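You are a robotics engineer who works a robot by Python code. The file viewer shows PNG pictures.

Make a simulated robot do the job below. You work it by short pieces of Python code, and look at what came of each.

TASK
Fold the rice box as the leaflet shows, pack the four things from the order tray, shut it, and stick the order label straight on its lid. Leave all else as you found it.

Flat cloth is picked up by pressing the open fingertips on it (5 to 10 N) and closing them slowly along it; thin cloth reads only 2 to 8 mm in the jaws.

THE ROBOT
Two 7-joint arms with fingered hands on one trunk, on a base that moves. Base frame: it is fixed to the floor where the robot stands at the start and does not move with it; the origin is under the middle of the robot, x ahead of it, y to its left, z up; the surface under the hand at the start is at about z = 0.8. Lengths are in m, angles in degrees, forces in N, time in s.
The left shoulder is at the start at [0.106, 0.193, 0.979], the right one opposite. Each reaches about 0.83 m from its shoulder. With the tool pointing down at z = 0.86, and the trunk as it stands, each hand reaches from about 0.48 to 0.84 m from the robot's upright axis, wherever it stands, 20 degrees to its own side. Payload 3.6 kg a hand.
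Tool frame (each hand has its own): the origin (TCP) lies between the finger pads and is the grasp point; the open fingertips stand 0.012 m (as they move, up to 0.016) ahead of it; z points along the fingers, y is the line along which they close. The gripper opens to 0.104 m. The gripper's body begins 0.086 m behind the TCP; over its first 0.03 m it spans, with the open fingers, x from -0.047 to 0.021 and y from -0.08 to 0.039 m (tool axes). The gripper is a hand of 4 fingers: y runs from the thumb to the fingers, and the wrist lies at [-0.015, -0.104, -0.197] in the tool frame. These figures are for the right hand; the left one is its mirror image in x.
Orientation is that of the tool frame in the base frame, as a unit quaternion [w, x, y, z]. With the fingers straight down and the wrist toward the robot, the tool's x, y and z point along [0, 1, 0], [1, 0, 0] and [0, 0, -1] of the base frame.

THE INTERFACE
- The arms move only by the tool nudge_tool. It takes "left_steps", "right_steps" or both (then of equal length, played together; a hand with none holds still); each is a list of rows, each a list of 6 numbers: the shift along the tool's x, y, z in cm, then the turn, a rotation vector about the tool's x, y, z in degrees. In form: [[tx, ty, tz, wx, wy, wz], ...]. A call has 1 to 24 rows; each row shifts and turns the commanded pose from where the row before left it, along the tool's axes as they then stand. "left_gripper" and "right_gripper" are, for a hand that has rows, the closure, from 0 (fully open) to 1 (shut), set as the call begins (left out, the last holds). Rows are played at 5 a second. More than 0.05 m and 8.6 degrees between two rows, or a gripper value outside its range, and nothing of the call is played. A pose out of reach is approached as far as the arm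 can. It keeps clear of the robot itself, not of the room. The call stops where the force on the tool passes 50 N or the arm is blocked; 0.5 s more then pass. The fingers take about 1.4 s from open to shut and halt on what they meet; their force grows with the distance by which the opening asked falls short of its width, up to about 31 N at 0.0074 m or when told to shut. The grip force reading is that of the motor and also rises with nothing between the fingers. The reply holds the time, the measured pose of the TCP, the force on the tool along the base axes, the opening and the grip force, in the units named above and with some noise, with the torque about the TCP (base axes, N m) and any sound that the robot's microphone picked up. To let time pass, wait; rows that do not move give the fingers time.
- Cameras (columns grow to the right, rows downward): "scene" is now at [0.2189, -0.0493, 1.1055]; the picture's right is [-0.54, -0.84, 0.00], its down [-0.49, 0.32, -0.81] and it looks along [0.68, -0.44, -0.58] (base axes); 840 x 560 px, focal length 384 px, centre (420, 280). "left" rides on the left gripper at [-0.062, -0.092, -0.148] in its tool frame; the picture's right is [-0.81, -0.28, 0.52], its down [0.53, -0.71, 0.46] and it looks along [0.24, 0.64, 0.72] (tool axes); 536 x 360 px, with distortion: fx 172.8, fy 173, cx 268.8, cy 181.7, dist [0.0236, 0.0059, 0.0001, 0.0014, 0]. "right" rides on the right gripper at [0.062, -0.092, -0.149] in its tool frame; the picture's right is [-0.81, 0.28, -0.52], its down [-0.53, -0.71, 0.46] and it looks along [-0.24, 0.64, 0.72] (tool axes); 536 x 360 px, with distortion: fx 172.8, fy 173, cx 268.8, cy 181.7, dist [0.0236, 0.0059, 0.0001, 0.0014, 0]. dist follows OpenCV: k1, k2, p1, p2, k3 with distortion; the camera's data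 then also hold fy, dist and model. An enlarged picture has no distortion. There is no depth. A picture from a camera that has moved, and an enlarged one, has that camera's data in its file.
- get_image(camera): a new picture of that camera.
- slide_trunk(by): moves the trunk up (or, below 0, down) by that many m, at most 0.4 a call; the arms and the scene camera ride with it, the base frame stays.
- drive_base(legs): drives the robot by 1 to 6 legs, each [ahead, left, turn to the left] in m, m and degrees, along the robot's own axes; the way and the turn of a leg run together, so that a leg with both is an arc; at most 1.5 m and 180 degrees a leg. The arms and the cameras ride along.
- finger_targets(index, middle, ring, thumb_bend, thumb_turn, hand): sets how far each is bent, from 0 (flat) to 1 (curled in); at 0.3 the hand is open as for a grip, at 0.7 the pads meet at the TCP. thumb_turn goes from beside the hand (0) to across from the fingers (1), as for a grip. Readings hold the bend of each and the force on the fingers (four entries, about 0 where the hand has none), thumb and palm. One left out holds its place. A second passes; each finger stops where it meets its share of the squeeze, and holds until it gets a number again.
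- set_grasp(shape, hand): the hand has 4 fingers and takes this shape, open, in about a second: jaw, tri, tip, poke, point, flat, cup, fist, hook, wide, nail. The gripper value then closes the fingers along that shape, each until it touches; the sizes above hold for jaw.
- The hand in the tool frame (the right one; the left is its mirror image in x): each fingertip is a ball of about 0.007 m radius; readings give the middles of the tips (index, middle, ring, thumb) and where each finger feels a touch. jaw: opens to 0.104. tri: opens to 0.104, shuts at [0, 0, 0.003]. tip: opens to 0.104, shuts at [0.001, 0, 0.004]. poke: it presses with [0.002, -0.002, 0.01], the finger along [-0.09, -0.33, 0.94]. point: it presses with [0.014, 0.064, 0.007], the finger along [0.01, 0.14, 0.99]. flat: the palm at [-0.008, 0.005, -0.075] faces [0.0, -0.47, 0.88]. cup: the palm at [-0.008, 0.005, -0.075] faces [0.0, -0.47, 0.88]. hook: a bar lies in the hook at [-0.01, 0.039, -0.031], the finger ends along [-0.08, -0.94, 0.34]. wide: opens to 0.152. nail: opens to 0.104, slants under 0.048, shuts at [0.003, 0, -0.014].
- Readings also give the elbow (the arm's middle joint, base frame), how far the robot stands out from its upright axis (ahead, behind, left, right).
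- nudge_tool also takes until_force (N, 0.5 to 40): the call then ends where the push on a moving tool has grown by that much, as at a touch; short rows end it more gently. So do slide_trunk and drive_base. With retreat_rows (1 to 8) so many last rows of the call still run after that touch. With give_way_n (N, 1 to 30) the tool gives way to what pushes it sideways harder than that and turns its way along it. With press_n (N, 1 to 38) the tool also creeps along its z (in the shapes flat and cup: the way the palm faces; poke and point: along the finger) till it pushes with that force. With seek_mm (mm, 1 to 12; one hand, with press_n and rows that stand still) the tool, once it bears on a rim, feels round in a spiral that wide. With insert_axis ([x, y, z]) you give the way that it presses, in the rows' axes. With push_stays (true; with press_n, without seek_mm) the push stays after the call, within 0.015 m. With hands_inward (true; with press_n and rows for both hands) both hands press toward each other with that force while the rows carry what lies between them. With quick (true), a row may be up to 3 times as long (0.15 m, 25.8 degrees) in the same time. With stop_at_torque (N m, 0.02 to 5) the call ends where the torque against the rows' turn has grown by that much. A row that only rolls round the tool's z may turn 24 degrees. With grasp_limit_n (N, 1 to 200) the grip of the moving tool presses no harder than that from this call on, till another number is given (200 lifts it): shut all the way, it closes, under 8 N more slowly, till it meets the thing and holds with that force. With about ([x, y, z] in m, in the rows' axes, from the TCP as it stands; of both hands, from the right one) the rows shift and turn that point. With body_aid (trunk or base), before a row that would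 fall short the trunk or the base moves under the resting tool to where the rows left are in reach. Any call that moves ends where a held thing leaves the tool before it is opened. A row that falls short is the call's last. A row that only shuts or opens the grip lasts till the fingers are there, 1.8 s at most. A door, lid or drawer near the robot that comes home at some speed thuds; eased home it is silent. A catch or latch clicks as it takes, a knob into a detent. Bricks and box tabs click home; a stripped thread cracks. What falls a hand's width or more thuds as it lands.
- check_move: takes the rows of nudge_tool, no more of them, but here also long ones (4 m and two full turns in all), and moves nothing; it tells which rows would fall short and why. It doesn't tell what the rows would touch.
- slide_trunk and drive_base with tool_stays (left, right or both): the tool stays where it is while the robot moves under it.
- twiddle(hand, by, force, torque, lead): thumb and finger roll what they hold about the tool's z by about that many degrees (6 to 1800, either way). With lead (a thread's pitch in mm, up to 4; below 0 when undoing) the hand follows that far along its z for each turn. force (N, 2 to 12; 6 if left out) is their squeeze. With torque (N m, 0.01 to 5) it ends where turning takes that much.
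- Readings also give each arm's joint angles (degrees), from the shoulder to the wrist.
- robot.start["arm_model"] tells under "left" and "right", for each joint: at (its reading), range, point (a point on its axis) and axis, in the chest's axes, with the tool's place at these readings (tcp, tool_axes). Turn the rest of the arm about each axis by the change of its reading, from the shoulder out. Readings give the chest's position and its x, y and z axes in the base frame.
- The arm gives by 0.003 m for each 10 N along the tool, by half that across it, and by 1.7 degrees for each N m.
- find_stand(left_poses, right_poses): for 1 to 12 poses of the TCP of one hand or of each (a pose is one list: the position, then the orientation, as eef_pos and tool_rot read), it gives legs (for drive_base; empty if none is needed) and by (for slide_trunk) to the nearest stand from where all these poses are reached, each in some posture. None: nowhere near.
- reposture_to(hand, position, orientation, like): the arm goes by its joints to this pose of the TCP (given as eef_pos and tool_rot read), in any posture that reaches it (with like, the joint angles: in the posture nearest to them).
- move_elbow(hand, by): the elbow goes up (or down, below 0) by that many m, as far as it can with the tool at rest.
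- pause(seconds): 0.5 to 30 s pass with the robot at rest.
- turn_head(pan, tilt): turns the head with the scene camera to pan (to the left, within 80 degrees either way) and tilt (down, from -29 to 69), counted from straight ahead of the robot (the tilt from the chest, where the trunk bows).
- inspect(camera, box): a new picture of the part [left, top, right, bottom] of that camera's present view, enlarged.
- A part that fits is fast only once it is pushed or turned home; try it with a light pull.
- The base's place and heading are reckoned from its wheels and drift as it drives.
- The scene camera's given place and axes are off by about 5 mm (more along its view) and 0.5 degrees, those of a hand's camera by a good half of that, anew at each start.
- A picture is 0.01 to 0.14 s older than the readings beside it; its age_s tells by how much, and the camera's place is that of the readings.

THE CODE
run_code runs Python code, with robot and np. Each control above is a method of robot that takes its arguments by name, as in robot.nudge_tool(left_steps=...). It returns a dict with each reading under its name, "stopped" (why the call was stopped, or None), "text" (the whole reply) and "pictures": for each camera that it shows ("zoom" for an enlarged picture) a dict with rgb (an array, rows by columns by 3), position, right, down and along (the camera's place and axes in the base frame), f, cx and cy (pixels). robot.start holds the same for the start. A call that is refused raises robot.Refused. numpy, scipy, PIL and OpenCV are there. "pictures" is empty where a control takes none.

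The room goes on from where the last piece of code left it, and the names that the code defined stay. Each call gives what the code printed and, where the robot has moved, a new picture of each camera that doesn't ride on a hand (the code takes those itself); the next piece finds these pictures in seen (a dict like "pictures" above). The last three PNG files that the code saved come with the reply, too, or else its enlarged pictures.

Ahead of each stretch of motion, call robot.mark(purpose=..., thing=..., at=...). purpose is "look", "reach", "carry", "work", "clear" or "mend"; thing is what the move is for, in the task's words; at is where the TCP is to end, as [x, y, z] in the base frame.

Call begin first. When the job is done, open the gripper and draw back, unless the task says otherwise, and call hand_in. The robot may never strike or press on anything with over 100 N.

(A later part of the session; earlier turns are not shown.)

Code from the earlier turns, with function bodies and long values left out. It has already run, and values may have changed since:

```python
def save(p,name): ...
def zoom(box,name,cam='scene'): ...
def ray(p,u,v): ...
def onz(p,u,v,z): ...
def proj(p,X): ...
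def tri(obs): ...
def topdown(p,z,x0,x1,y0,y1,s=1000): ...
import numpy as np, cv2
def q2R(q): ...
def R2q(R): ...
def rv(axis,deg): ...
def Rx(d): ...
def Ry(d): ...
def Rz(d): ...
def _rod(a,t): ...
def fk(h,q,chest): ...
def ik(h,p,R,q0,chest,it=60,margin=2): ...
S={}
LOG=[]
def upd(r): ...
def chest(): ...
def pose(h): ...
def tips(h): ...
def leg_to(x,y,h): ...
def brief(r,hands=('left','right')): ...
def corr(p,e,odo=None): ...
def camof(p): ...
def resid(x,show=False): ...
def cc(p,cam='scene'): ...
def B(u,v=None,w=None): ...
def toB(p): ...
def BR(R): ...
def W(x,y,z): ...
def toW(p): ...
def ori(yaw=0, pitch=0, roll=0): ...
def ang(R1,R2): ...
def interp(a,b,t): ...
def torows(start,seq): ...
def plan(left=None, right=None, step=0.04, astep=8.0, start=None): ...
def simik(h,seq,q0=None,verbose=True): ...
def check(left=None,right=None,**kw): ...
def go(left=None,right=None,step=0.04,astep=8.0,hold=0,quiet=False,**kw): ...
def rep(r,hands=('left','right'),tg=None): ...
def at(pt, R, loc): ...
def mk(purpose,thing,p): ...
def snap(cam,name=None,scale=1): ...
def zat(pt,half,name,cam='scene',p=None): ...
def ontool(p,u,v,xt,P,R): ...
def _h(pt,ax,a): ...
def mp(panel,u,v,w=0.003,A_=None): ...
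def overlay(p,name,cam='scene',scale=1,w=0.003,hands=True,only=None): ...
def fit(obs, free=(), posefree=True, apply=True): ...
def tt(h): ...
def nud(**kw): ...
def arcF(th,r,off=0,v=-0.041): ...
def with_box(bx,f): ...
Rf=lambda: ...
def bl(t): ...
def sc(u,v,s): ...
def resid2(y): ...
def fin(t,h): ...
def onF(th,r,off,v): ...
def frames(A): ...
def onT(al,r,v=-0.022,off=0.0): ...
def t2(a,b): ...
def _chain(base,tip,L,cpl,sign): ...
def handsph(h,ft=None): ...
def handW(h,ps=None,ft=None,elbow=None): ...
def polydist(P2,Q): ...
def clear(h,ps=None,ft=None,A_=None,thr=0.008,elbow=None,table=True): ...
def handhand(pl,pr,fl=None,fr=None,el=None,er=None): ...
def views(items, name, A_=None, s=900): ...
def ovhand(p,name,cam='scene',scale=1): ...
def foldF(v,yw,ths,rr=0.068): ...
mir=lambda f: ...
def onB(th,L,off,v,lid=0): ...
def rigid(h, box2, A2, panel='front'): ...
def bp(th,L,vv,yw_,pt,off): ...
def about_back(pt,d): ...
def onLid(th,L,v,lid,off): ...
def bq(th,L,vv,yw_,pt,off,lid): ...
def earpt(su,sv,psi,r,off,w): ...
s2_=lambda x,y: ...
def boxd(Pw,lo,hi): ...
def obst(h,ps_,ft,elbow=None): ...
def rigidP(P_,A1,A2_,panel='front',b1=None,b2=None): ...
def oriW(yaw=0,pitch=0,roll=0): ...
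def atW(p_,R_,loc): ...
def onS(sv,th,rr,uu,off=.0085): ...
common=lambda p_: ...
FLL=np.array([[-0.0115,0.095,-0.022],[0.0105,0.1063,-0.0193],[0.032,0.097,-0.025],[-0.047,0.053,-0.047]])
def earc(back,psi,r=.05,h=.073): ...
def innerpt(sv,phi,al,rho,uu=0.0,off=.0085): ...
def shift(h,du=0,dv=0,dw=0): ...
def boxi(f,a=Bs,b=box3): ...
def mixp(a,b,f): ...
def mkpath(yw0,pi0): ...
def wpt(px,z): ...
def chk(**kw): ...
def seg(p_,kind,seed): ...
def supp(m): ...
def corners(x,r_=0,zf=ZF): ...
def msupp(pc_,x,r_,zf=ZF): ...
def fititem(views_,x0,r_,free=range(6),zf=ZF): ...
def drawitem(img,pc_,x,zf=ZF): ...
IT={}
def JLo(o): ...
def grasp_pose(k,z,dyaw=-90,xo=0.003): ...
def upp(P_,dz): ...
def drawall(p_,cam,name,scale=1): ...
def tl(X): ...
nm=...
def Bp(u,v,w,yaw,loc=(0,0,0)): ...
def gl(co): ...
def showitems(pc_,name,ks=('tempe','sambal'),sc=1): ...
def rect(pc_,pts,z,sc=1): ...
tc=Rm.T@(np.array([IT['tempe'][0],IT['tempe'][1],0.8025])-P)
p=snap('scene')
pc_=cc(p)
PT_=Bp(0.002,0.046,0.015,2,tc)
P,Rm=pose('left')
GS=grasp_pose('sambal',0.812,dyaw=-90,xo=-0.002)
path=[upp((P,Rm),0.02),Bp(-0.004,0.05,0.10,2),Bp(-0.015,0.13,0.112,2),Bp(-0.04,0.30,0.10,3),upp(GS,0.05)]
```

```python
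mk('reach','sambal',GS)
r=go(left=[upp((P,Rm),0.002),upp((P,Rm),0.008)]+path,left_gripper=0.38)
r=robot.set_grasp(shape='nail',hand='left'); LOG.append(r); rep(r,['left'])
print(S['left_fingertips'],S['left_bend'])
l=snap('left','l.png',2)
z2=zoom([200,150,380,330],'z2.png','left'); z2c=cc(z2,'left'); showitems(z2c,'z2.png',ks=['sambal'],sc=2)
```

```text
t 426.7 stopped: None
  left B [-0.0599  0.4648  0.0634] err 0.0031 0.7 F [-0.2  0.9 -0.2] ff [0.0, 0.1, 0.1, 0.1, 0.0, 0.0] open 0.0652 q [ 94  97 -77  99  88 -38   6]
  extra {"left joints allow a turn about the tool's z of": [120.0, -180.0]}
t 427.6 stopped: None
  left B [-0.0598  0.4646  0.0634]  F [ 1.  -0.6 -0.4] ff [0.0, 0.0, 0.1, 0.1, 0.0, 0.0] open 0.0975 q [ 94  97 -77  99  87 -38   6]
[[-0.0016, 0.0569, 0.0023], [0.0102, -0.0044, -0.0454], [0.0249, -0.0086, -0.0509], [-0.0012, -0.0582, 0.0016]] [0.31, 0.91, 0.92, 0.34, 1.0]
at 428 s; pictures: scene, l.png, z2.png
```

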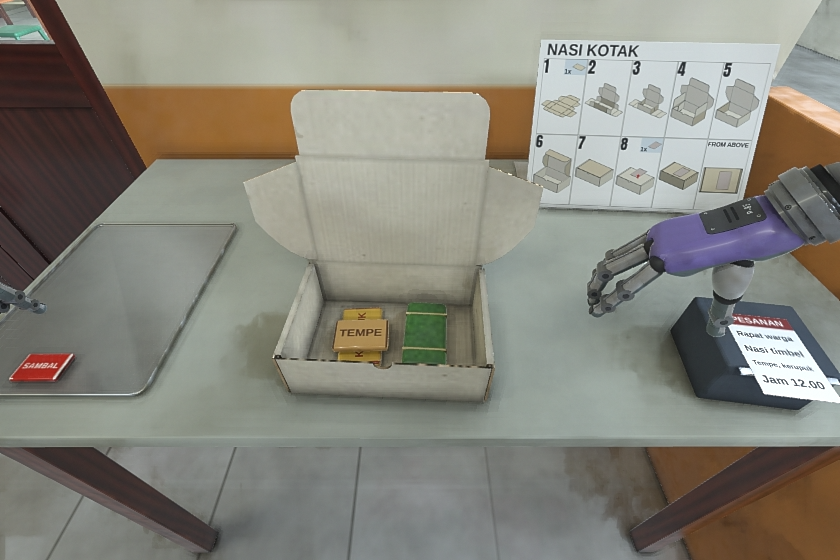

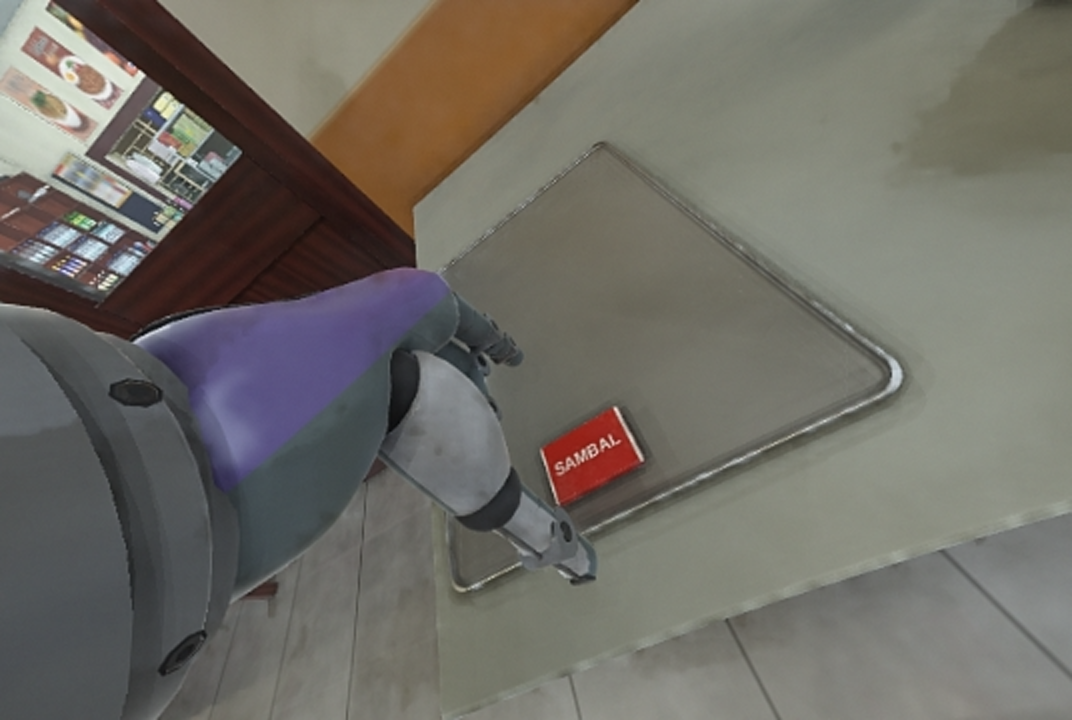

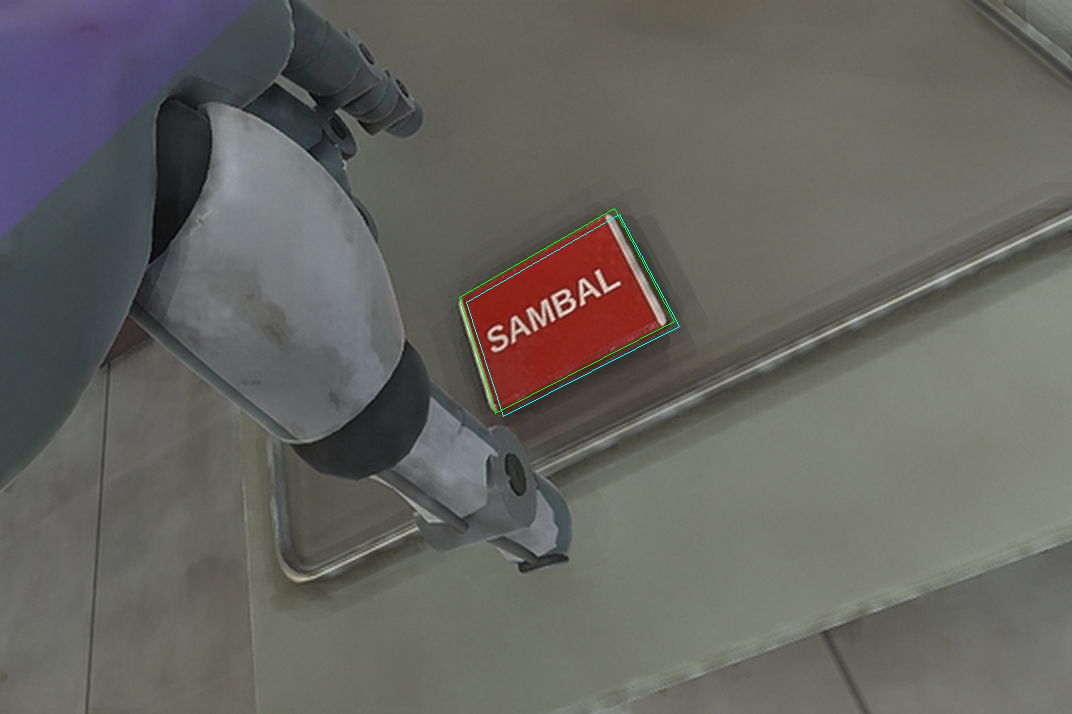

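```python
GS=grasp_pose('sambal',0.812,dyaw=-90,xo=-0.002)
r=go(left=[upp(GS,0.035),upp(GS,0.025),upp(GS,0.016),upp(GS,0.012)],left_gripper=0.52,hold=1)
print(S['left_fingertips'],S['left_bend'],tips('left'))
z2=zoom([200,150,350,300],'z2.png','left'); z2c=cc(z2,'left'); showitems(z2c,'z2.png',ks=['sambal'],sc=2)
z1=zoom([0,300,120,400],'z1.png')
P,Rm=pose('left'); print(Rm.T@(np.array([IT['sambal'][0],IT['sambal'][1],0.8025])-P))
```

```text
t 431.7 stopped: None
  left B [-0.058   0.4621  0.022 ] err 0.0021 0.6 F [-0.1  0.  -0.7] ff [0.1, 0.0, 0.1, 0.0, 0.1, 0.0] open 0.0539 q [ 90  94 -79  98  84 -33   9]
  extra {"left joints allow a turn about the tool's z of": [0.0, -180.0]}
[[0.0003, 0.03, -0.0088], [0.0092, -0.0046, -0.0488], [0.0254, -0.0067, -0.0567], [0.0, -0.0312, -0.0126]] [0.58, 0.94, 0.96, 0.39, 1.0] [[0.8813 0.4563 0.8305]
 [0.8536 0.4782 0.8709]
 [0.8583 0.4938 0.8789]
 [0.8253 0.4809 0.8349]]
[-0.0015  0.0001  0.0195]
at 432 s; pictures: scene, z2.png, z1.png
```

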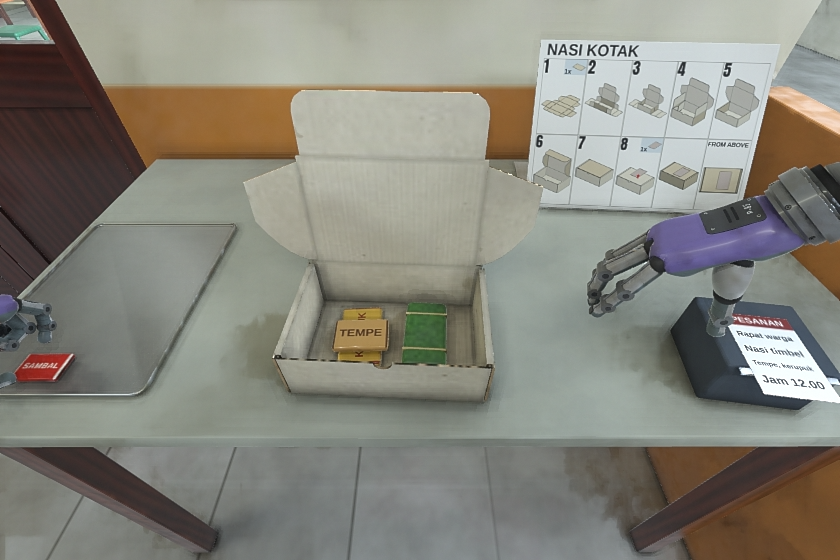

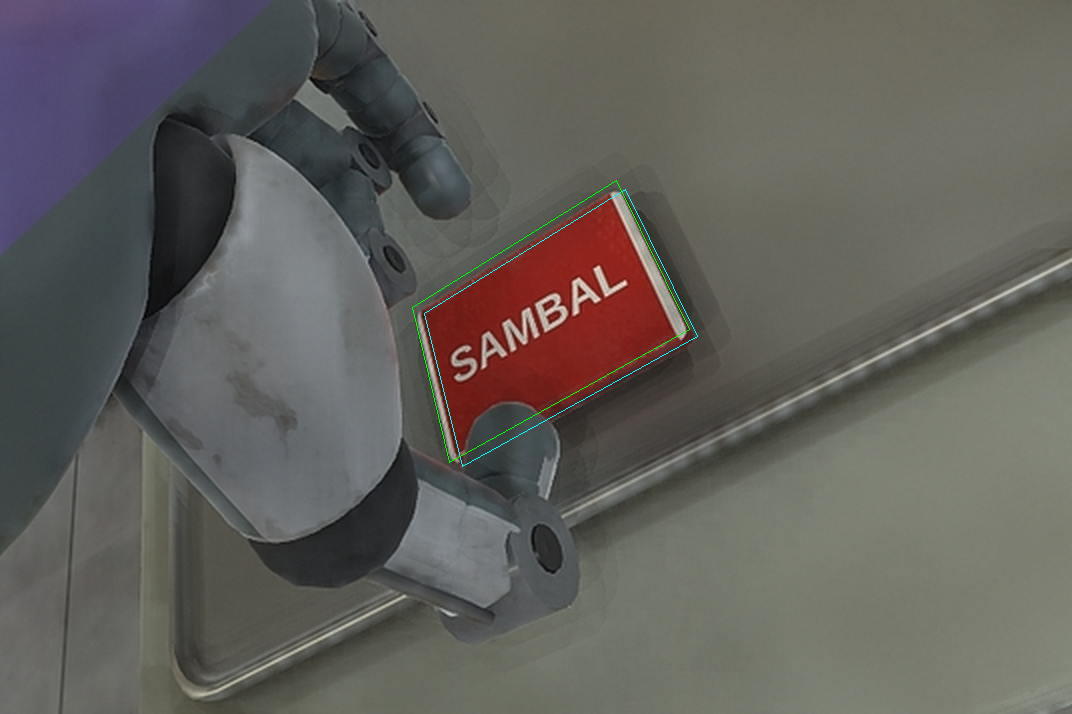

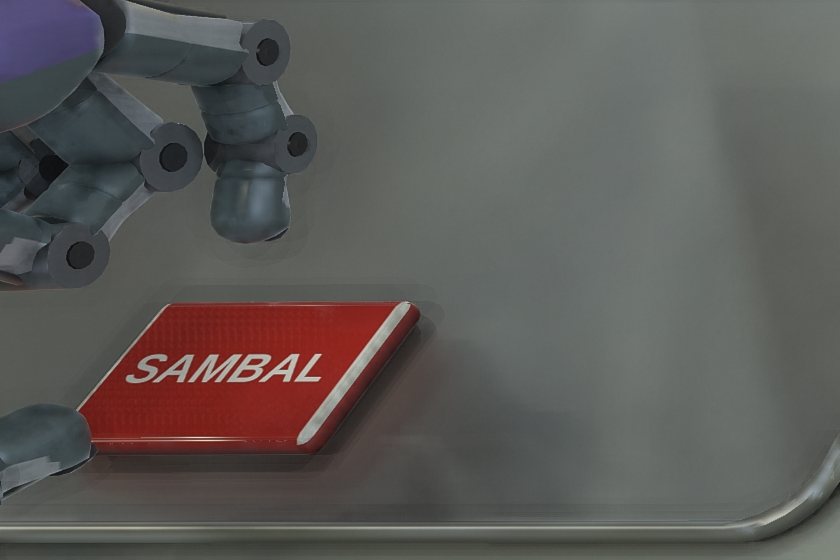

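```python
r=robot.get_image(camera='left'); 
def tl(X): return np.round(Rm.T@(np.asarray(X)-P),4)
for q in [(700,443),(900,342),(575,515),(340,630)]: print(tl(onz(z2c,q[0]/2,q[1]/2,0.811)))
for q in [(618,190),(690,335),(455,462),(416,314)]: print('s',tl(onz(z2c,q[0]/2,q[1]/2,0.8065)))
print({k:v for k,v in r.items() if k.startswith('left_')})
```

```text
[-0.0249 -0.0417  0.0113]
[-0.0637 -0.042   0.0112]
[ 0.0028 -0.0429  0.0114]
[ 0.0609 -0.0419  0.0116]
s [-0.0307  0.018   0.0152]
s [-0.031  -0.0208  0.0156]
s [ 0.0277 -0.0201  0.0158]
s [0.0283 0.0184 0.0154]
{}
at 432 s; pictures: none, as the robot has not moved
```

```python
G3=(P+Rm@np.array([-0.001,0.0005,0])+np.array([0,0,-0.016]),GS[1])
r=go(left=[G3])
r=nud(left_steps=[[0]*6]*4,press_n=3)
print(r['text'][:300])
print(S['left_fingertips'],S['left_bend'],tips('left'),S.get('left_touch'))
z2=zoom([200,150,350,300],'z2.png','left'); z2c=cc(z2,'left'); showitems(z2c,'z2.png',ks=['sambal'],sc=2)
z1=zoom([0,320,100,400],'z1.png')
```

```text
t 432.4 stopped: None
  left B [-0.0575  0.4599  0.0049] err 0.0016 0.3 F [-0.4 -0.2  0.3] ff [0.0, 0.0, 0.0, 0.0, 0.0, 0.0] open 0.0499 q [ 89  93 -81  97  82 -30  10]
  extra {"left joints allow a turn about the tool's z of": [0.0, 0.0]}
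t 433.4 stopped: None
  left B [-0.0581  0.4588  0.001 ]  F [0.  0.4 1.3] ff [0.1, 0.1, 0.0, 0.1, 0.7, 0.0] open 0.05 q [ 88  93 -81  96  82 -29  10]
  extra {'left_mean force': [-0.02, 0.1, -0.13], 'left_touch': [None, None, None, [0.0039, -0.0356, -0.0057]], 'right_mean force': [0.36, -0.44, -0.2], "left joints allow a turn about the tool's z of": [0.0, 0.0]}
time: 433.4
left_eef_pos: [0.8521, 0.4654, 0.801]
left_tool_rot: [-0.002, 0.839, 0.544, 0.001]
left_ft_force: [0.2, 0.3, 1.3]
left_mean force: [-0.02, 0.1, -0.13]
left_torque: [0.01, -0.01, 0.02]
left_opening: 0.05
left_finger_force: 0.0
left_shape: nail
left_bend: [0.58, 0.93, 0.95, 0.38, 1.0]
left
[[-0.001, 0.0319, -0.012], [0.0082, -0.0036, -0.0471], [0.0258, -0.0074, -0.0549], [-0.0015, -0.0319, -0.0135]] [0.58, 0.93, 0.95, 0.38, 1.0] [[0.8808 0.4514 0.8129]
 [0.8522 0.4741 0.8481]
 [0.8559 0.4917 0.856 ]
 [0.8224 0.477  0.8146]] [None, None, None, [0.0039, -0.0356, -0.0057]]
at 433 s; pictures: scene, z2.png, z1.png
```

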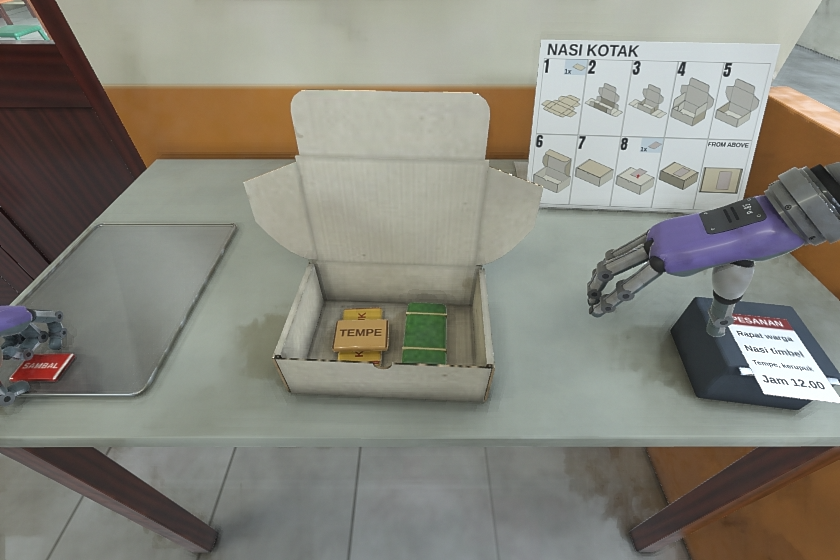

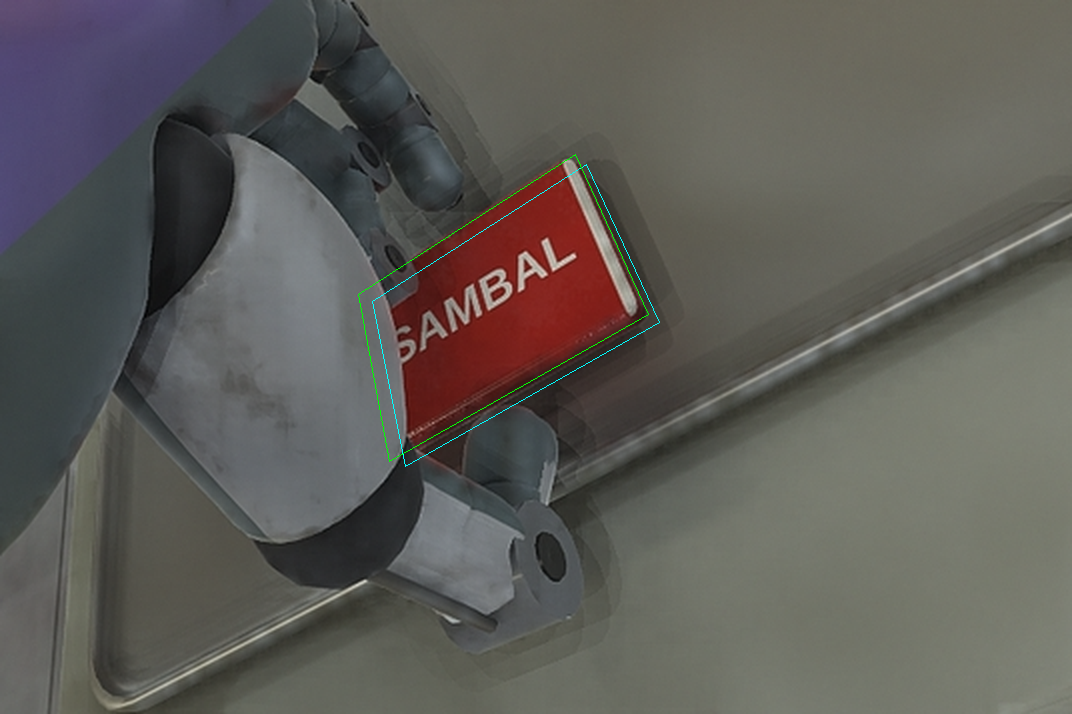

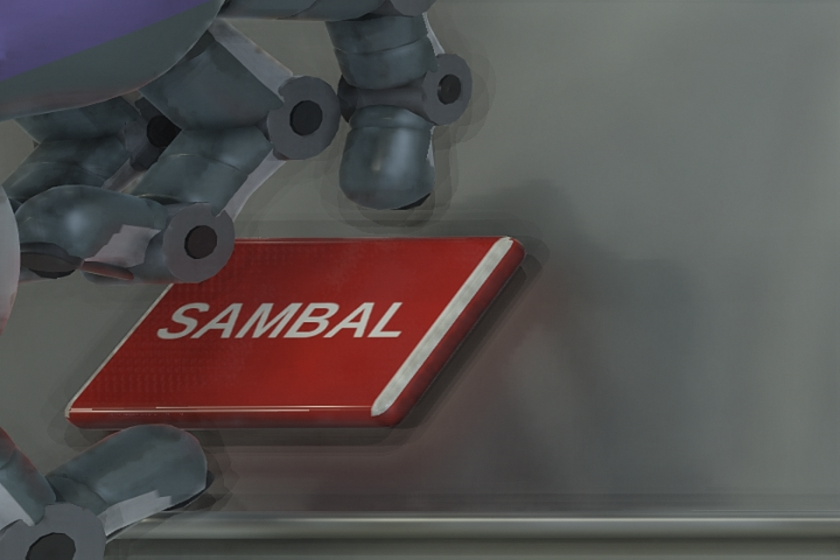

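```python
mk('reach','sambal',pose('left'))
r=nud(left_steps=[[0,0.05,0,0,0,0]]*3,press_n=3)
print(S['left_fingertips'],tips('left')[[0,3]],S.get('left_touch'))
r=nud(left_steps=[[0]*6]*5,press_n=3,left_gripper=1.0,grasp_limit_n=5)
print(S['left_fingertips'],S['left_bend'],tips('left')[[0,3]],S.get('left_touch'),S['left_finger_force'])
z2=zoom([200,150,350,300],'z2.png','left'); z2c=cc(z2,'left'); showitems(z2c,'z2.png',ks=['sambal'],sc=2)
z1=zoom([0,320,100,400],'z1.png')
```

```text
t 434.2 stopped: None
  left B [-0.0578  0.4594 -0.0002]  F [-0.1 -0.2  1.9] ff [0.0, 0.0, 0.1, 0.1, 2.3, 0.0] open 0.0498 q [ 88  92 -81  96  82 -29  10]
  extra {'left_touch': [None, None, None, [-0.0006, -0.0361, -0.0071]], "left joints allow a turn about the tool's z of": [0.0, 0.0]}
[[-0.001, 0.0319, -0.012], [0.0082, -0.0036, -0.0471], [0.0258, -0.0074, -0.0549], [-0.0005, -0.0324, -0.0137]] [[0.8815 0.4519 0.8117]
 [0.8229 0.4784 0.8136]] [None, None, None, [-0.0006, -0.0361, -0.0071]]
t 436.6 stopped: None
  left B [-0.057   0.4609 -0.0018]  F [-1.1 -0.1  2.3] ff [5.1, 0.0, 0.0, 0.1, 6.4, 0.1] open 0.0337 q [ 88  92 -81  96  82 -29  10]
  extra {'left_mean force': [-0.46, 0.72, 3.06], 'left_touch': [[-0.0022, 0.0192, -0.0137], None, None, [-0.0003, -0.0201, -0.0112]], 'right_mean force': [0.09, -0.13, 0.08], "left joints allow a turn about the tool's z of": [0.0, 0.0]}
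[[-0.002, 0.0242, -0.014], [0.0086, -0.0025, -0.0576], [0.0242, -0.0048, -0.0642], [-0.0019, -0.0255, -0.0149]] [0.69, 1.0, 1.0, 0.48, 1.0] [[0.8754 0.455  0.8122]
 [0.83   0.4752 0.8131]] [[-0.0022, 0.0192, -0.0137], None, None, [-0.0003, -0.0201, -0.0112]] 4.5
at 437 s; pictures: scene, z2.png, z1.png
```

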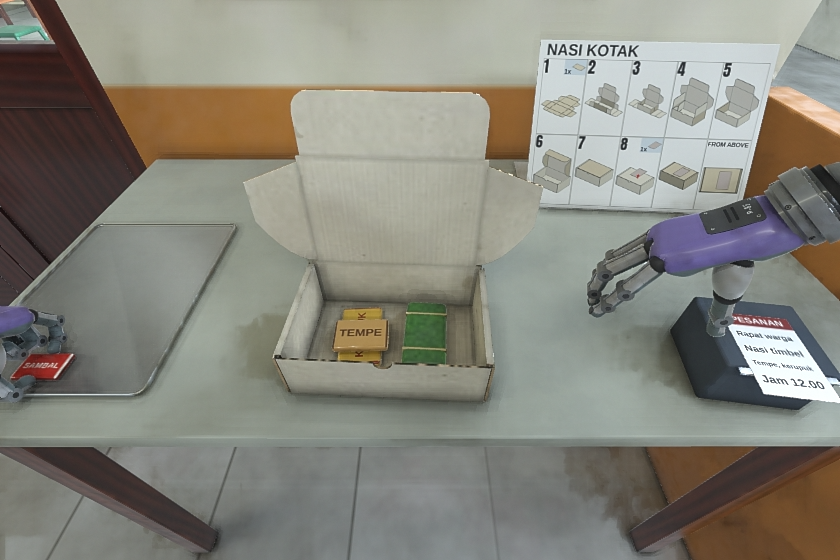

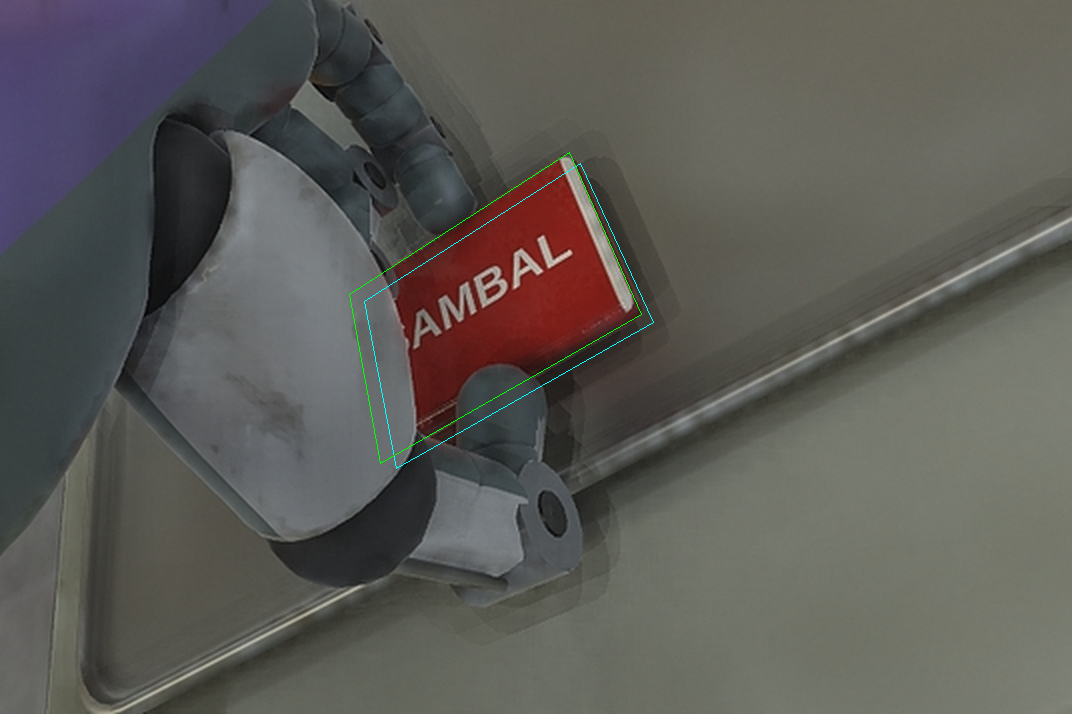

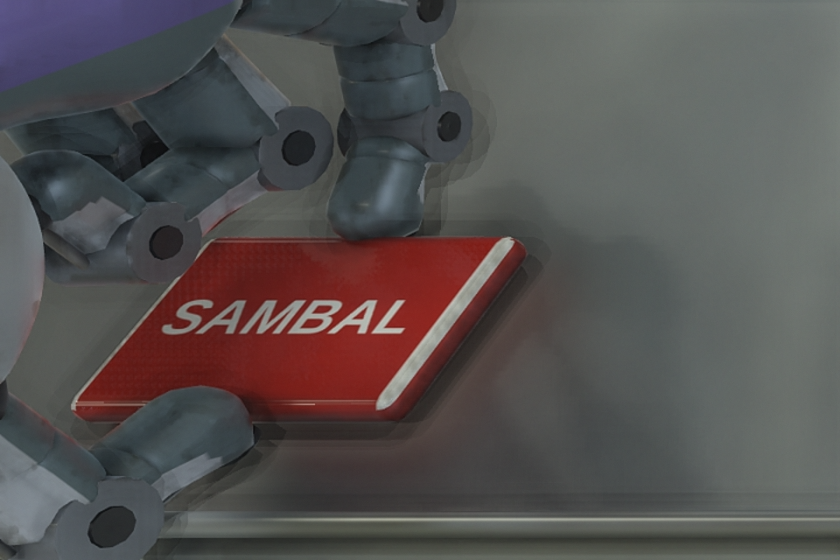

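```python
P,Rm=pose('left')
sc_=Rm.T@(np.array([IT['sambal'][0],IT['sambal'][1],0.8035])-P); print(sc_)
PS=Bp(0.002,0.045,0.025,2,sc_)
mk('carry','sambal',PS)
r=nud(left_steps=[[0,0,-0.8,0,0,0]]*3)
print(S['left_fingertips'],S.get('left_touch'),S['left_finger_force'])
z2=zoom([200,150,350,300],'z2.png','left')
z1=zoom([0,300,100,400],'z1.png')
```

```text
[-0.0001 -0.0011 -0.0053]
t 437.6 stopped: None
  left B [-0.0562  0.4606  0.0209]  F [-0.6  0.1 -0.6] ff [4.5, 0.0, 0.0, 0.0, 4.5, 0.0] open 0.0332 q [ 89  94 -79  98  83 -32  10]
  extra {'left_touch': [[-0.0011, 0.0186, -0.0121], None, None, [-0.0013, -0.0203, -0.0094]], "left joints allow a turn about the tool's z of": [0.0, 0.0]}
[[-0.0023, 0.0229, -0.0139], [0.0086, -0.0025, -0.0576], [0.0242, -0.0048, -0.0642], [-0.0019, -0.0255, -0.0149]] [[-0.0011, 0.0186, -0.0121], None, None, [-0.0013, -0.0203, -0.0094]] 5.2
at 438 s; pictures: scene, z2.png, z1.png
```

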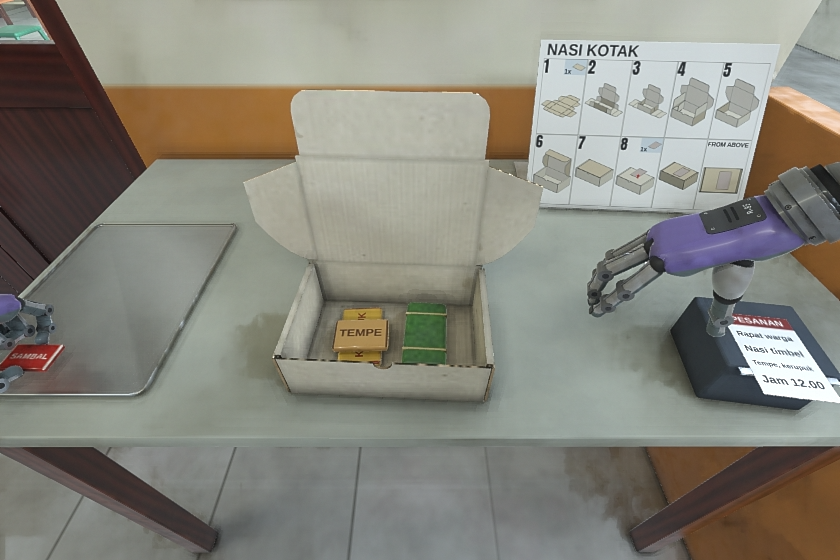

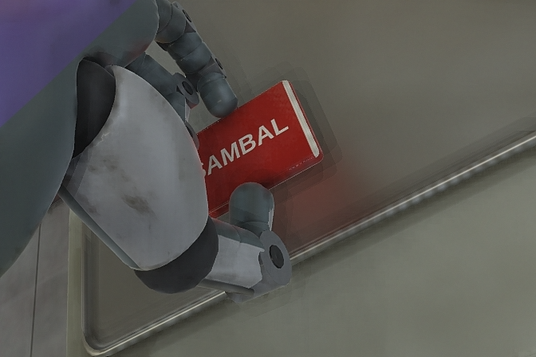

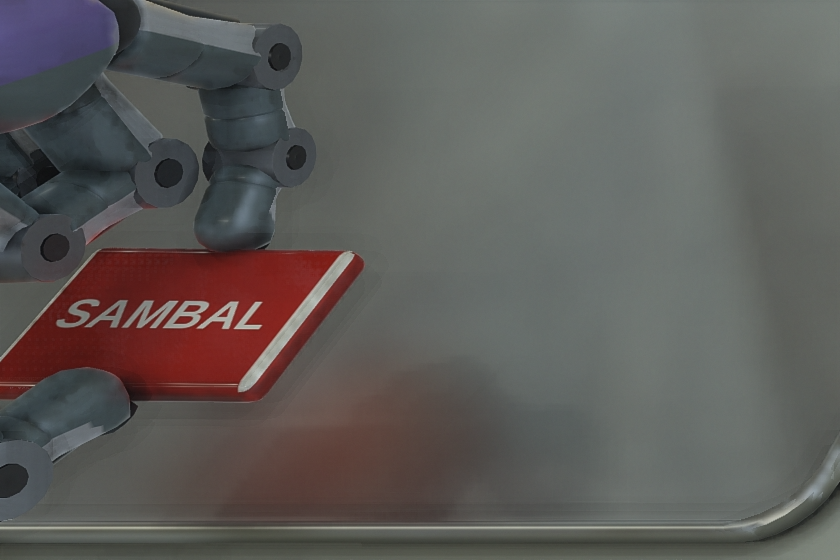

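```python
r=go(left=[Bp(-0.04,0.33,0.028,3)],step=0.025)
print(S['left_fingertips'],S.get('left_touch'),S['left_finger_force'])
z2=zoom([200,150,350,300],'z2.png','left')
z1=zat(pose('left')[0],45,'z1.png')
```

```text
t 439.3 stopped: None
  left B [-0.042   0.3299  0.0293] err 0.0023 0.4 F [ 0.5 -1.   0.2] ff [4.4, 0.1, 0.1, 0.0, 4.4, 0.1] open 0.0329 q [ 88  88 -74 118  54 -45  45]
  extra {'left_touch': [[-0.0017, 0.0188, -0.0102], None, None, [-0.0005, -0.0208, -0.0097]], "left joints allow a turn about the tool's z of": [190.0, -140.0]}
[[-0.0023, 0.0229, -0.0139], [0.0086, -0.0025, -0.0576], [0.0242, -0.0048, -0.0642], [-0.0019, -0.0255, -0.0149]] [[-0.0017, 0.0188, -0.0102], None, None, [-0.0005, -0.0208, -0.0097]] 5.0
at 439 s; pictures: scene, z2.png, z1.png
```

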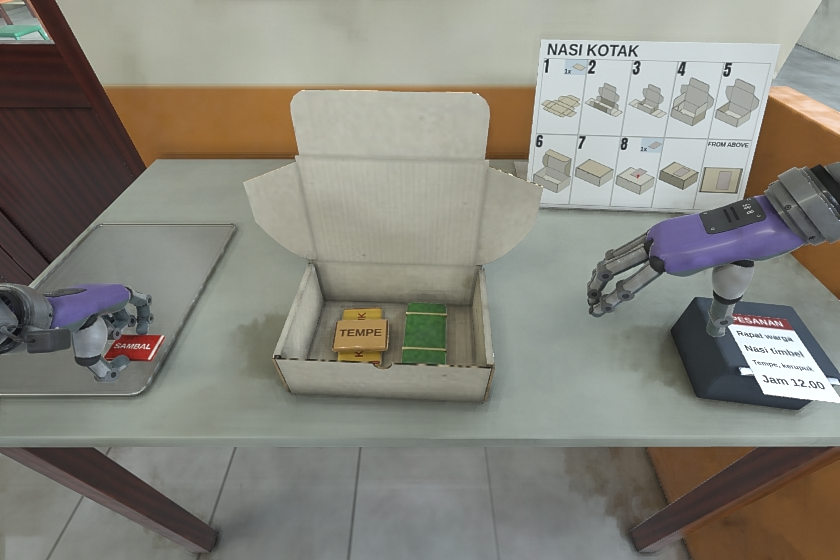

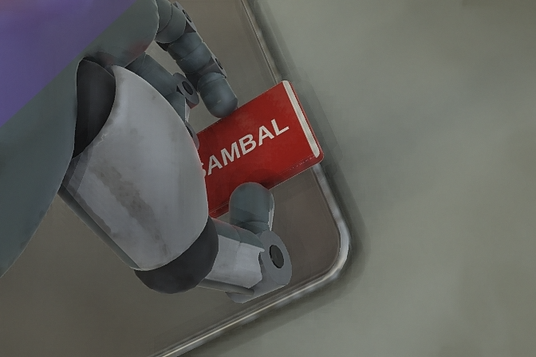

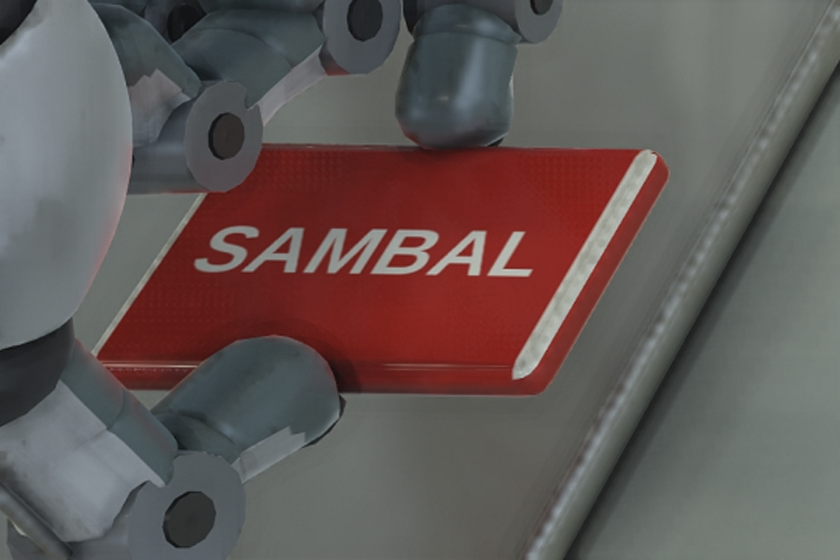

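```python
sc_=np.array([0,-0.001,-0.004])
PS=Bp(0.003,0.045,0.025,2,sc_)
path=[Bp(-0.028,0.22,0.095,3),Bp(-0.012,0.13,0.11,2),Bp(0.002,0.055,0.10,2),upp(PS,0.012)]
r=go(left=path,step=0.033)
print(S['left_opening'],S['left_finger forces'])
if S['left_opening']>0.028 and S['stopped'] is None:
    r=go(left=[upp(PS,-0.004)],until_force=1.5)
z2=zoom([200,130,380,310],'z2.png','left')
```

```text
t 442.3 stopped: None
  left B [0.0049 0.0451 0.0335] err 0.0010 0.3 F [0.3 0.4 0.4] ff [4.2, 0.0, 0.1, 0.0, 4.1, 0.0] open 0.0328 q [ 97  41 -80 120  35 -85  78]
  extra {'left_touch': [[0.0019, 0.0189, -0.0078], None, None, [0.0002, -0.0201, -0.0081]], "left joints allow a turn about the tool's z of": [230.0, -100.0]}
0.0328 [4.2, 0.0, 0.1, 0.0, 4.1, 0.0]
t 443.6 stopped: stopped in row 1 (left hand): the force on the tool changed by as much as was asked; the commanded pose now lies on the row's line, as far along as the tool got
  left B [0.0041 0.0449 0.0235] err 0.0065 0.3 F [-0.2 -0.2 -0.3] ff [4.5, 0.0, 0.0, 0.1, 4.3, 0.0] open 0.0328 q [ 96  41 -80 119  34 -84  77]
  extra {'left_touch': [[0.0013, 0.0184, -0.0079], None, None, [-0.0003, -0.0196, -0.0074]], "left joints allow a turn about the tool's z of": [230.0, -100.0], 'stopped in row 1 (left hand)': "the force on the tool changed by as much as was asked; the commanded pose now lies on the row's line, as far along as the tool got"}
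at 444 s; pictures: scene, z2.png
```

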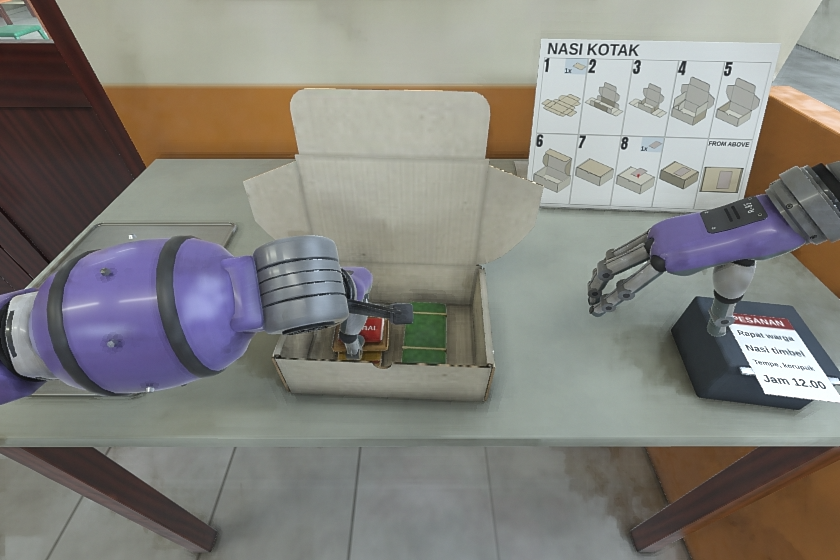

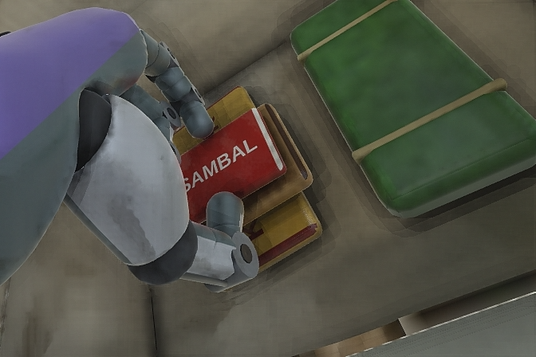

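```python
P,Rm=pose('left')
r=go(left=[upp((P,Rm),-0.003)],until_force=2.0)
P,Rm=pose('left')
OUT=Bp(-0.02,0.05,0.13,0)
mk('clear','sambal',OUT)
r=nud(left_steps=[[0,0,0,0,0,0]]*2,left_gripper=0.54)
print(S['left_opening'],S['left_finger forces'])
if max(S['left_finger forces'][:5])<1.0:
    r=go(left=[upp((P,Rm),0.004),upp((P,Rm),0.02),Bp(0.0,0.047,0.09,2),OUT])
for n_ in ['JAW','JL','PEG','PEGR','FLL','FS','FL','THk']: print(n_,np.round(globals()[n_],4).tolist())
nm,C_,R_=handW('left',(np.zeros(3),np.eye(3)),FLL,None)
for a,b,c in zip(nm,C_,R_): print(a,np.round(b,3),round(float(c),3))
```

```text
t 444.6 stopped: stopped in row 1 (left hand): the force on the tool changed by as much as was asked; the commanded pose now lies on the row's line, as far along as the tool got
  left B [0.0041 0.0448 0.0232] err 0.0027 0.0 F [0.8 0.3 0.3] ff [4.8, 0.1, 0.0, 0.0, 4.6, 0.0] open 0.0328 q [ 96  41 -80 119  34 -84  77]
  extra {'left_touch': [[0.0008, 0.0191, -0.008], None, None, [0.0, -0.0192, -0.0077]], "left joints allow a turn about the tool's z of": [230.0, -100.0], 'stopped in row 1 (left hand)': "the force on the tool changed by as much as was asked; the commanded pose now lies on the row's line, as far along as the tool got"}
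t 446.1 stopped: None
  left B [0.0041 0.0452 0.0212]  F [0.2 0.4 0.5] ff [0.1, 0.0, 0.0, 0.0, 0.0, 0.0] open 0.0479 q [ 96  41 -80 119  34 -84  77]
  extra {'left_mean force': [-0.02, -0.06, 0.2], 'right_mean force': [-0.02, 0.1, -0.13], "left joints allow a turn about the tool's z of": [230.0, -100.0]}
0.0479 [0.1, 0.0, 0.0, 0.0, 0.0, 0.0]
t 447.9 stopped: None
  left B [-0.0186  0.0501  0.1305] err 0.0015 0.3 F [0.5 0.5 0.2] ff [0.0, 0.1, 0.0, 0.0, 0.0, 0.1] open 0.0479 q [106  43 -71 128  50 -95  75]
  extra {"left joints allow a turn about the tool's z of": [230.0, -100.0]}
JAW [[0.006, 0.059, 0.003], [-0.011, 0.059, 0.004], [-0.028, 0.06, 0.0], [0.0, -0.06, 0.002]]
JL [[-0.006, 0.059, 0.003], [0.011, 0.059, 0.004], [0.028, 0.06, 0.0], [-0.0, -0.06, 0.002]]
PEG [[-0.012, 0.097, -0.024], [0.0093, -0.0074, -0.0563], [0.025, -0.0099, -0.0631], [-0.0169, 0.0304, -0.027]]
PEGR [[0.0115, 0.096, -0.0234], [-0.0093, -0.0074, -0.0563], [-0.025, -0.0099, -0.0631], [0.0179, 0.0347, -0.0311]]
FLL [[-0.0115, 0.095, -0.022], [0.0105, 0.1063, -0.0193], [0.032, 0.097, -0.025], [-0.047, 0.053, -0.047]]
FS [[-0.0106, 0.092, -0.018], [0.011, 0.101, -0.0135], [0.0325, 0.0935, -0.019], [-0.001, -0.017, 0.004]]
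Traceback (most recent call last):
  File "code200", line 10, in <module>
    for n_ in ['JAW','JL','PEG','PEGR','FLL','FS','FL','THk']: print(n_,np.round(globals()[n_],4).tolist())
                                                                        ~~~~~~~~^^^^^^^^^^^^^^^^^
TypeError: unsupported operand type(s) for *: 'dict' and 'float'
at 448 s; pictures: scene
```

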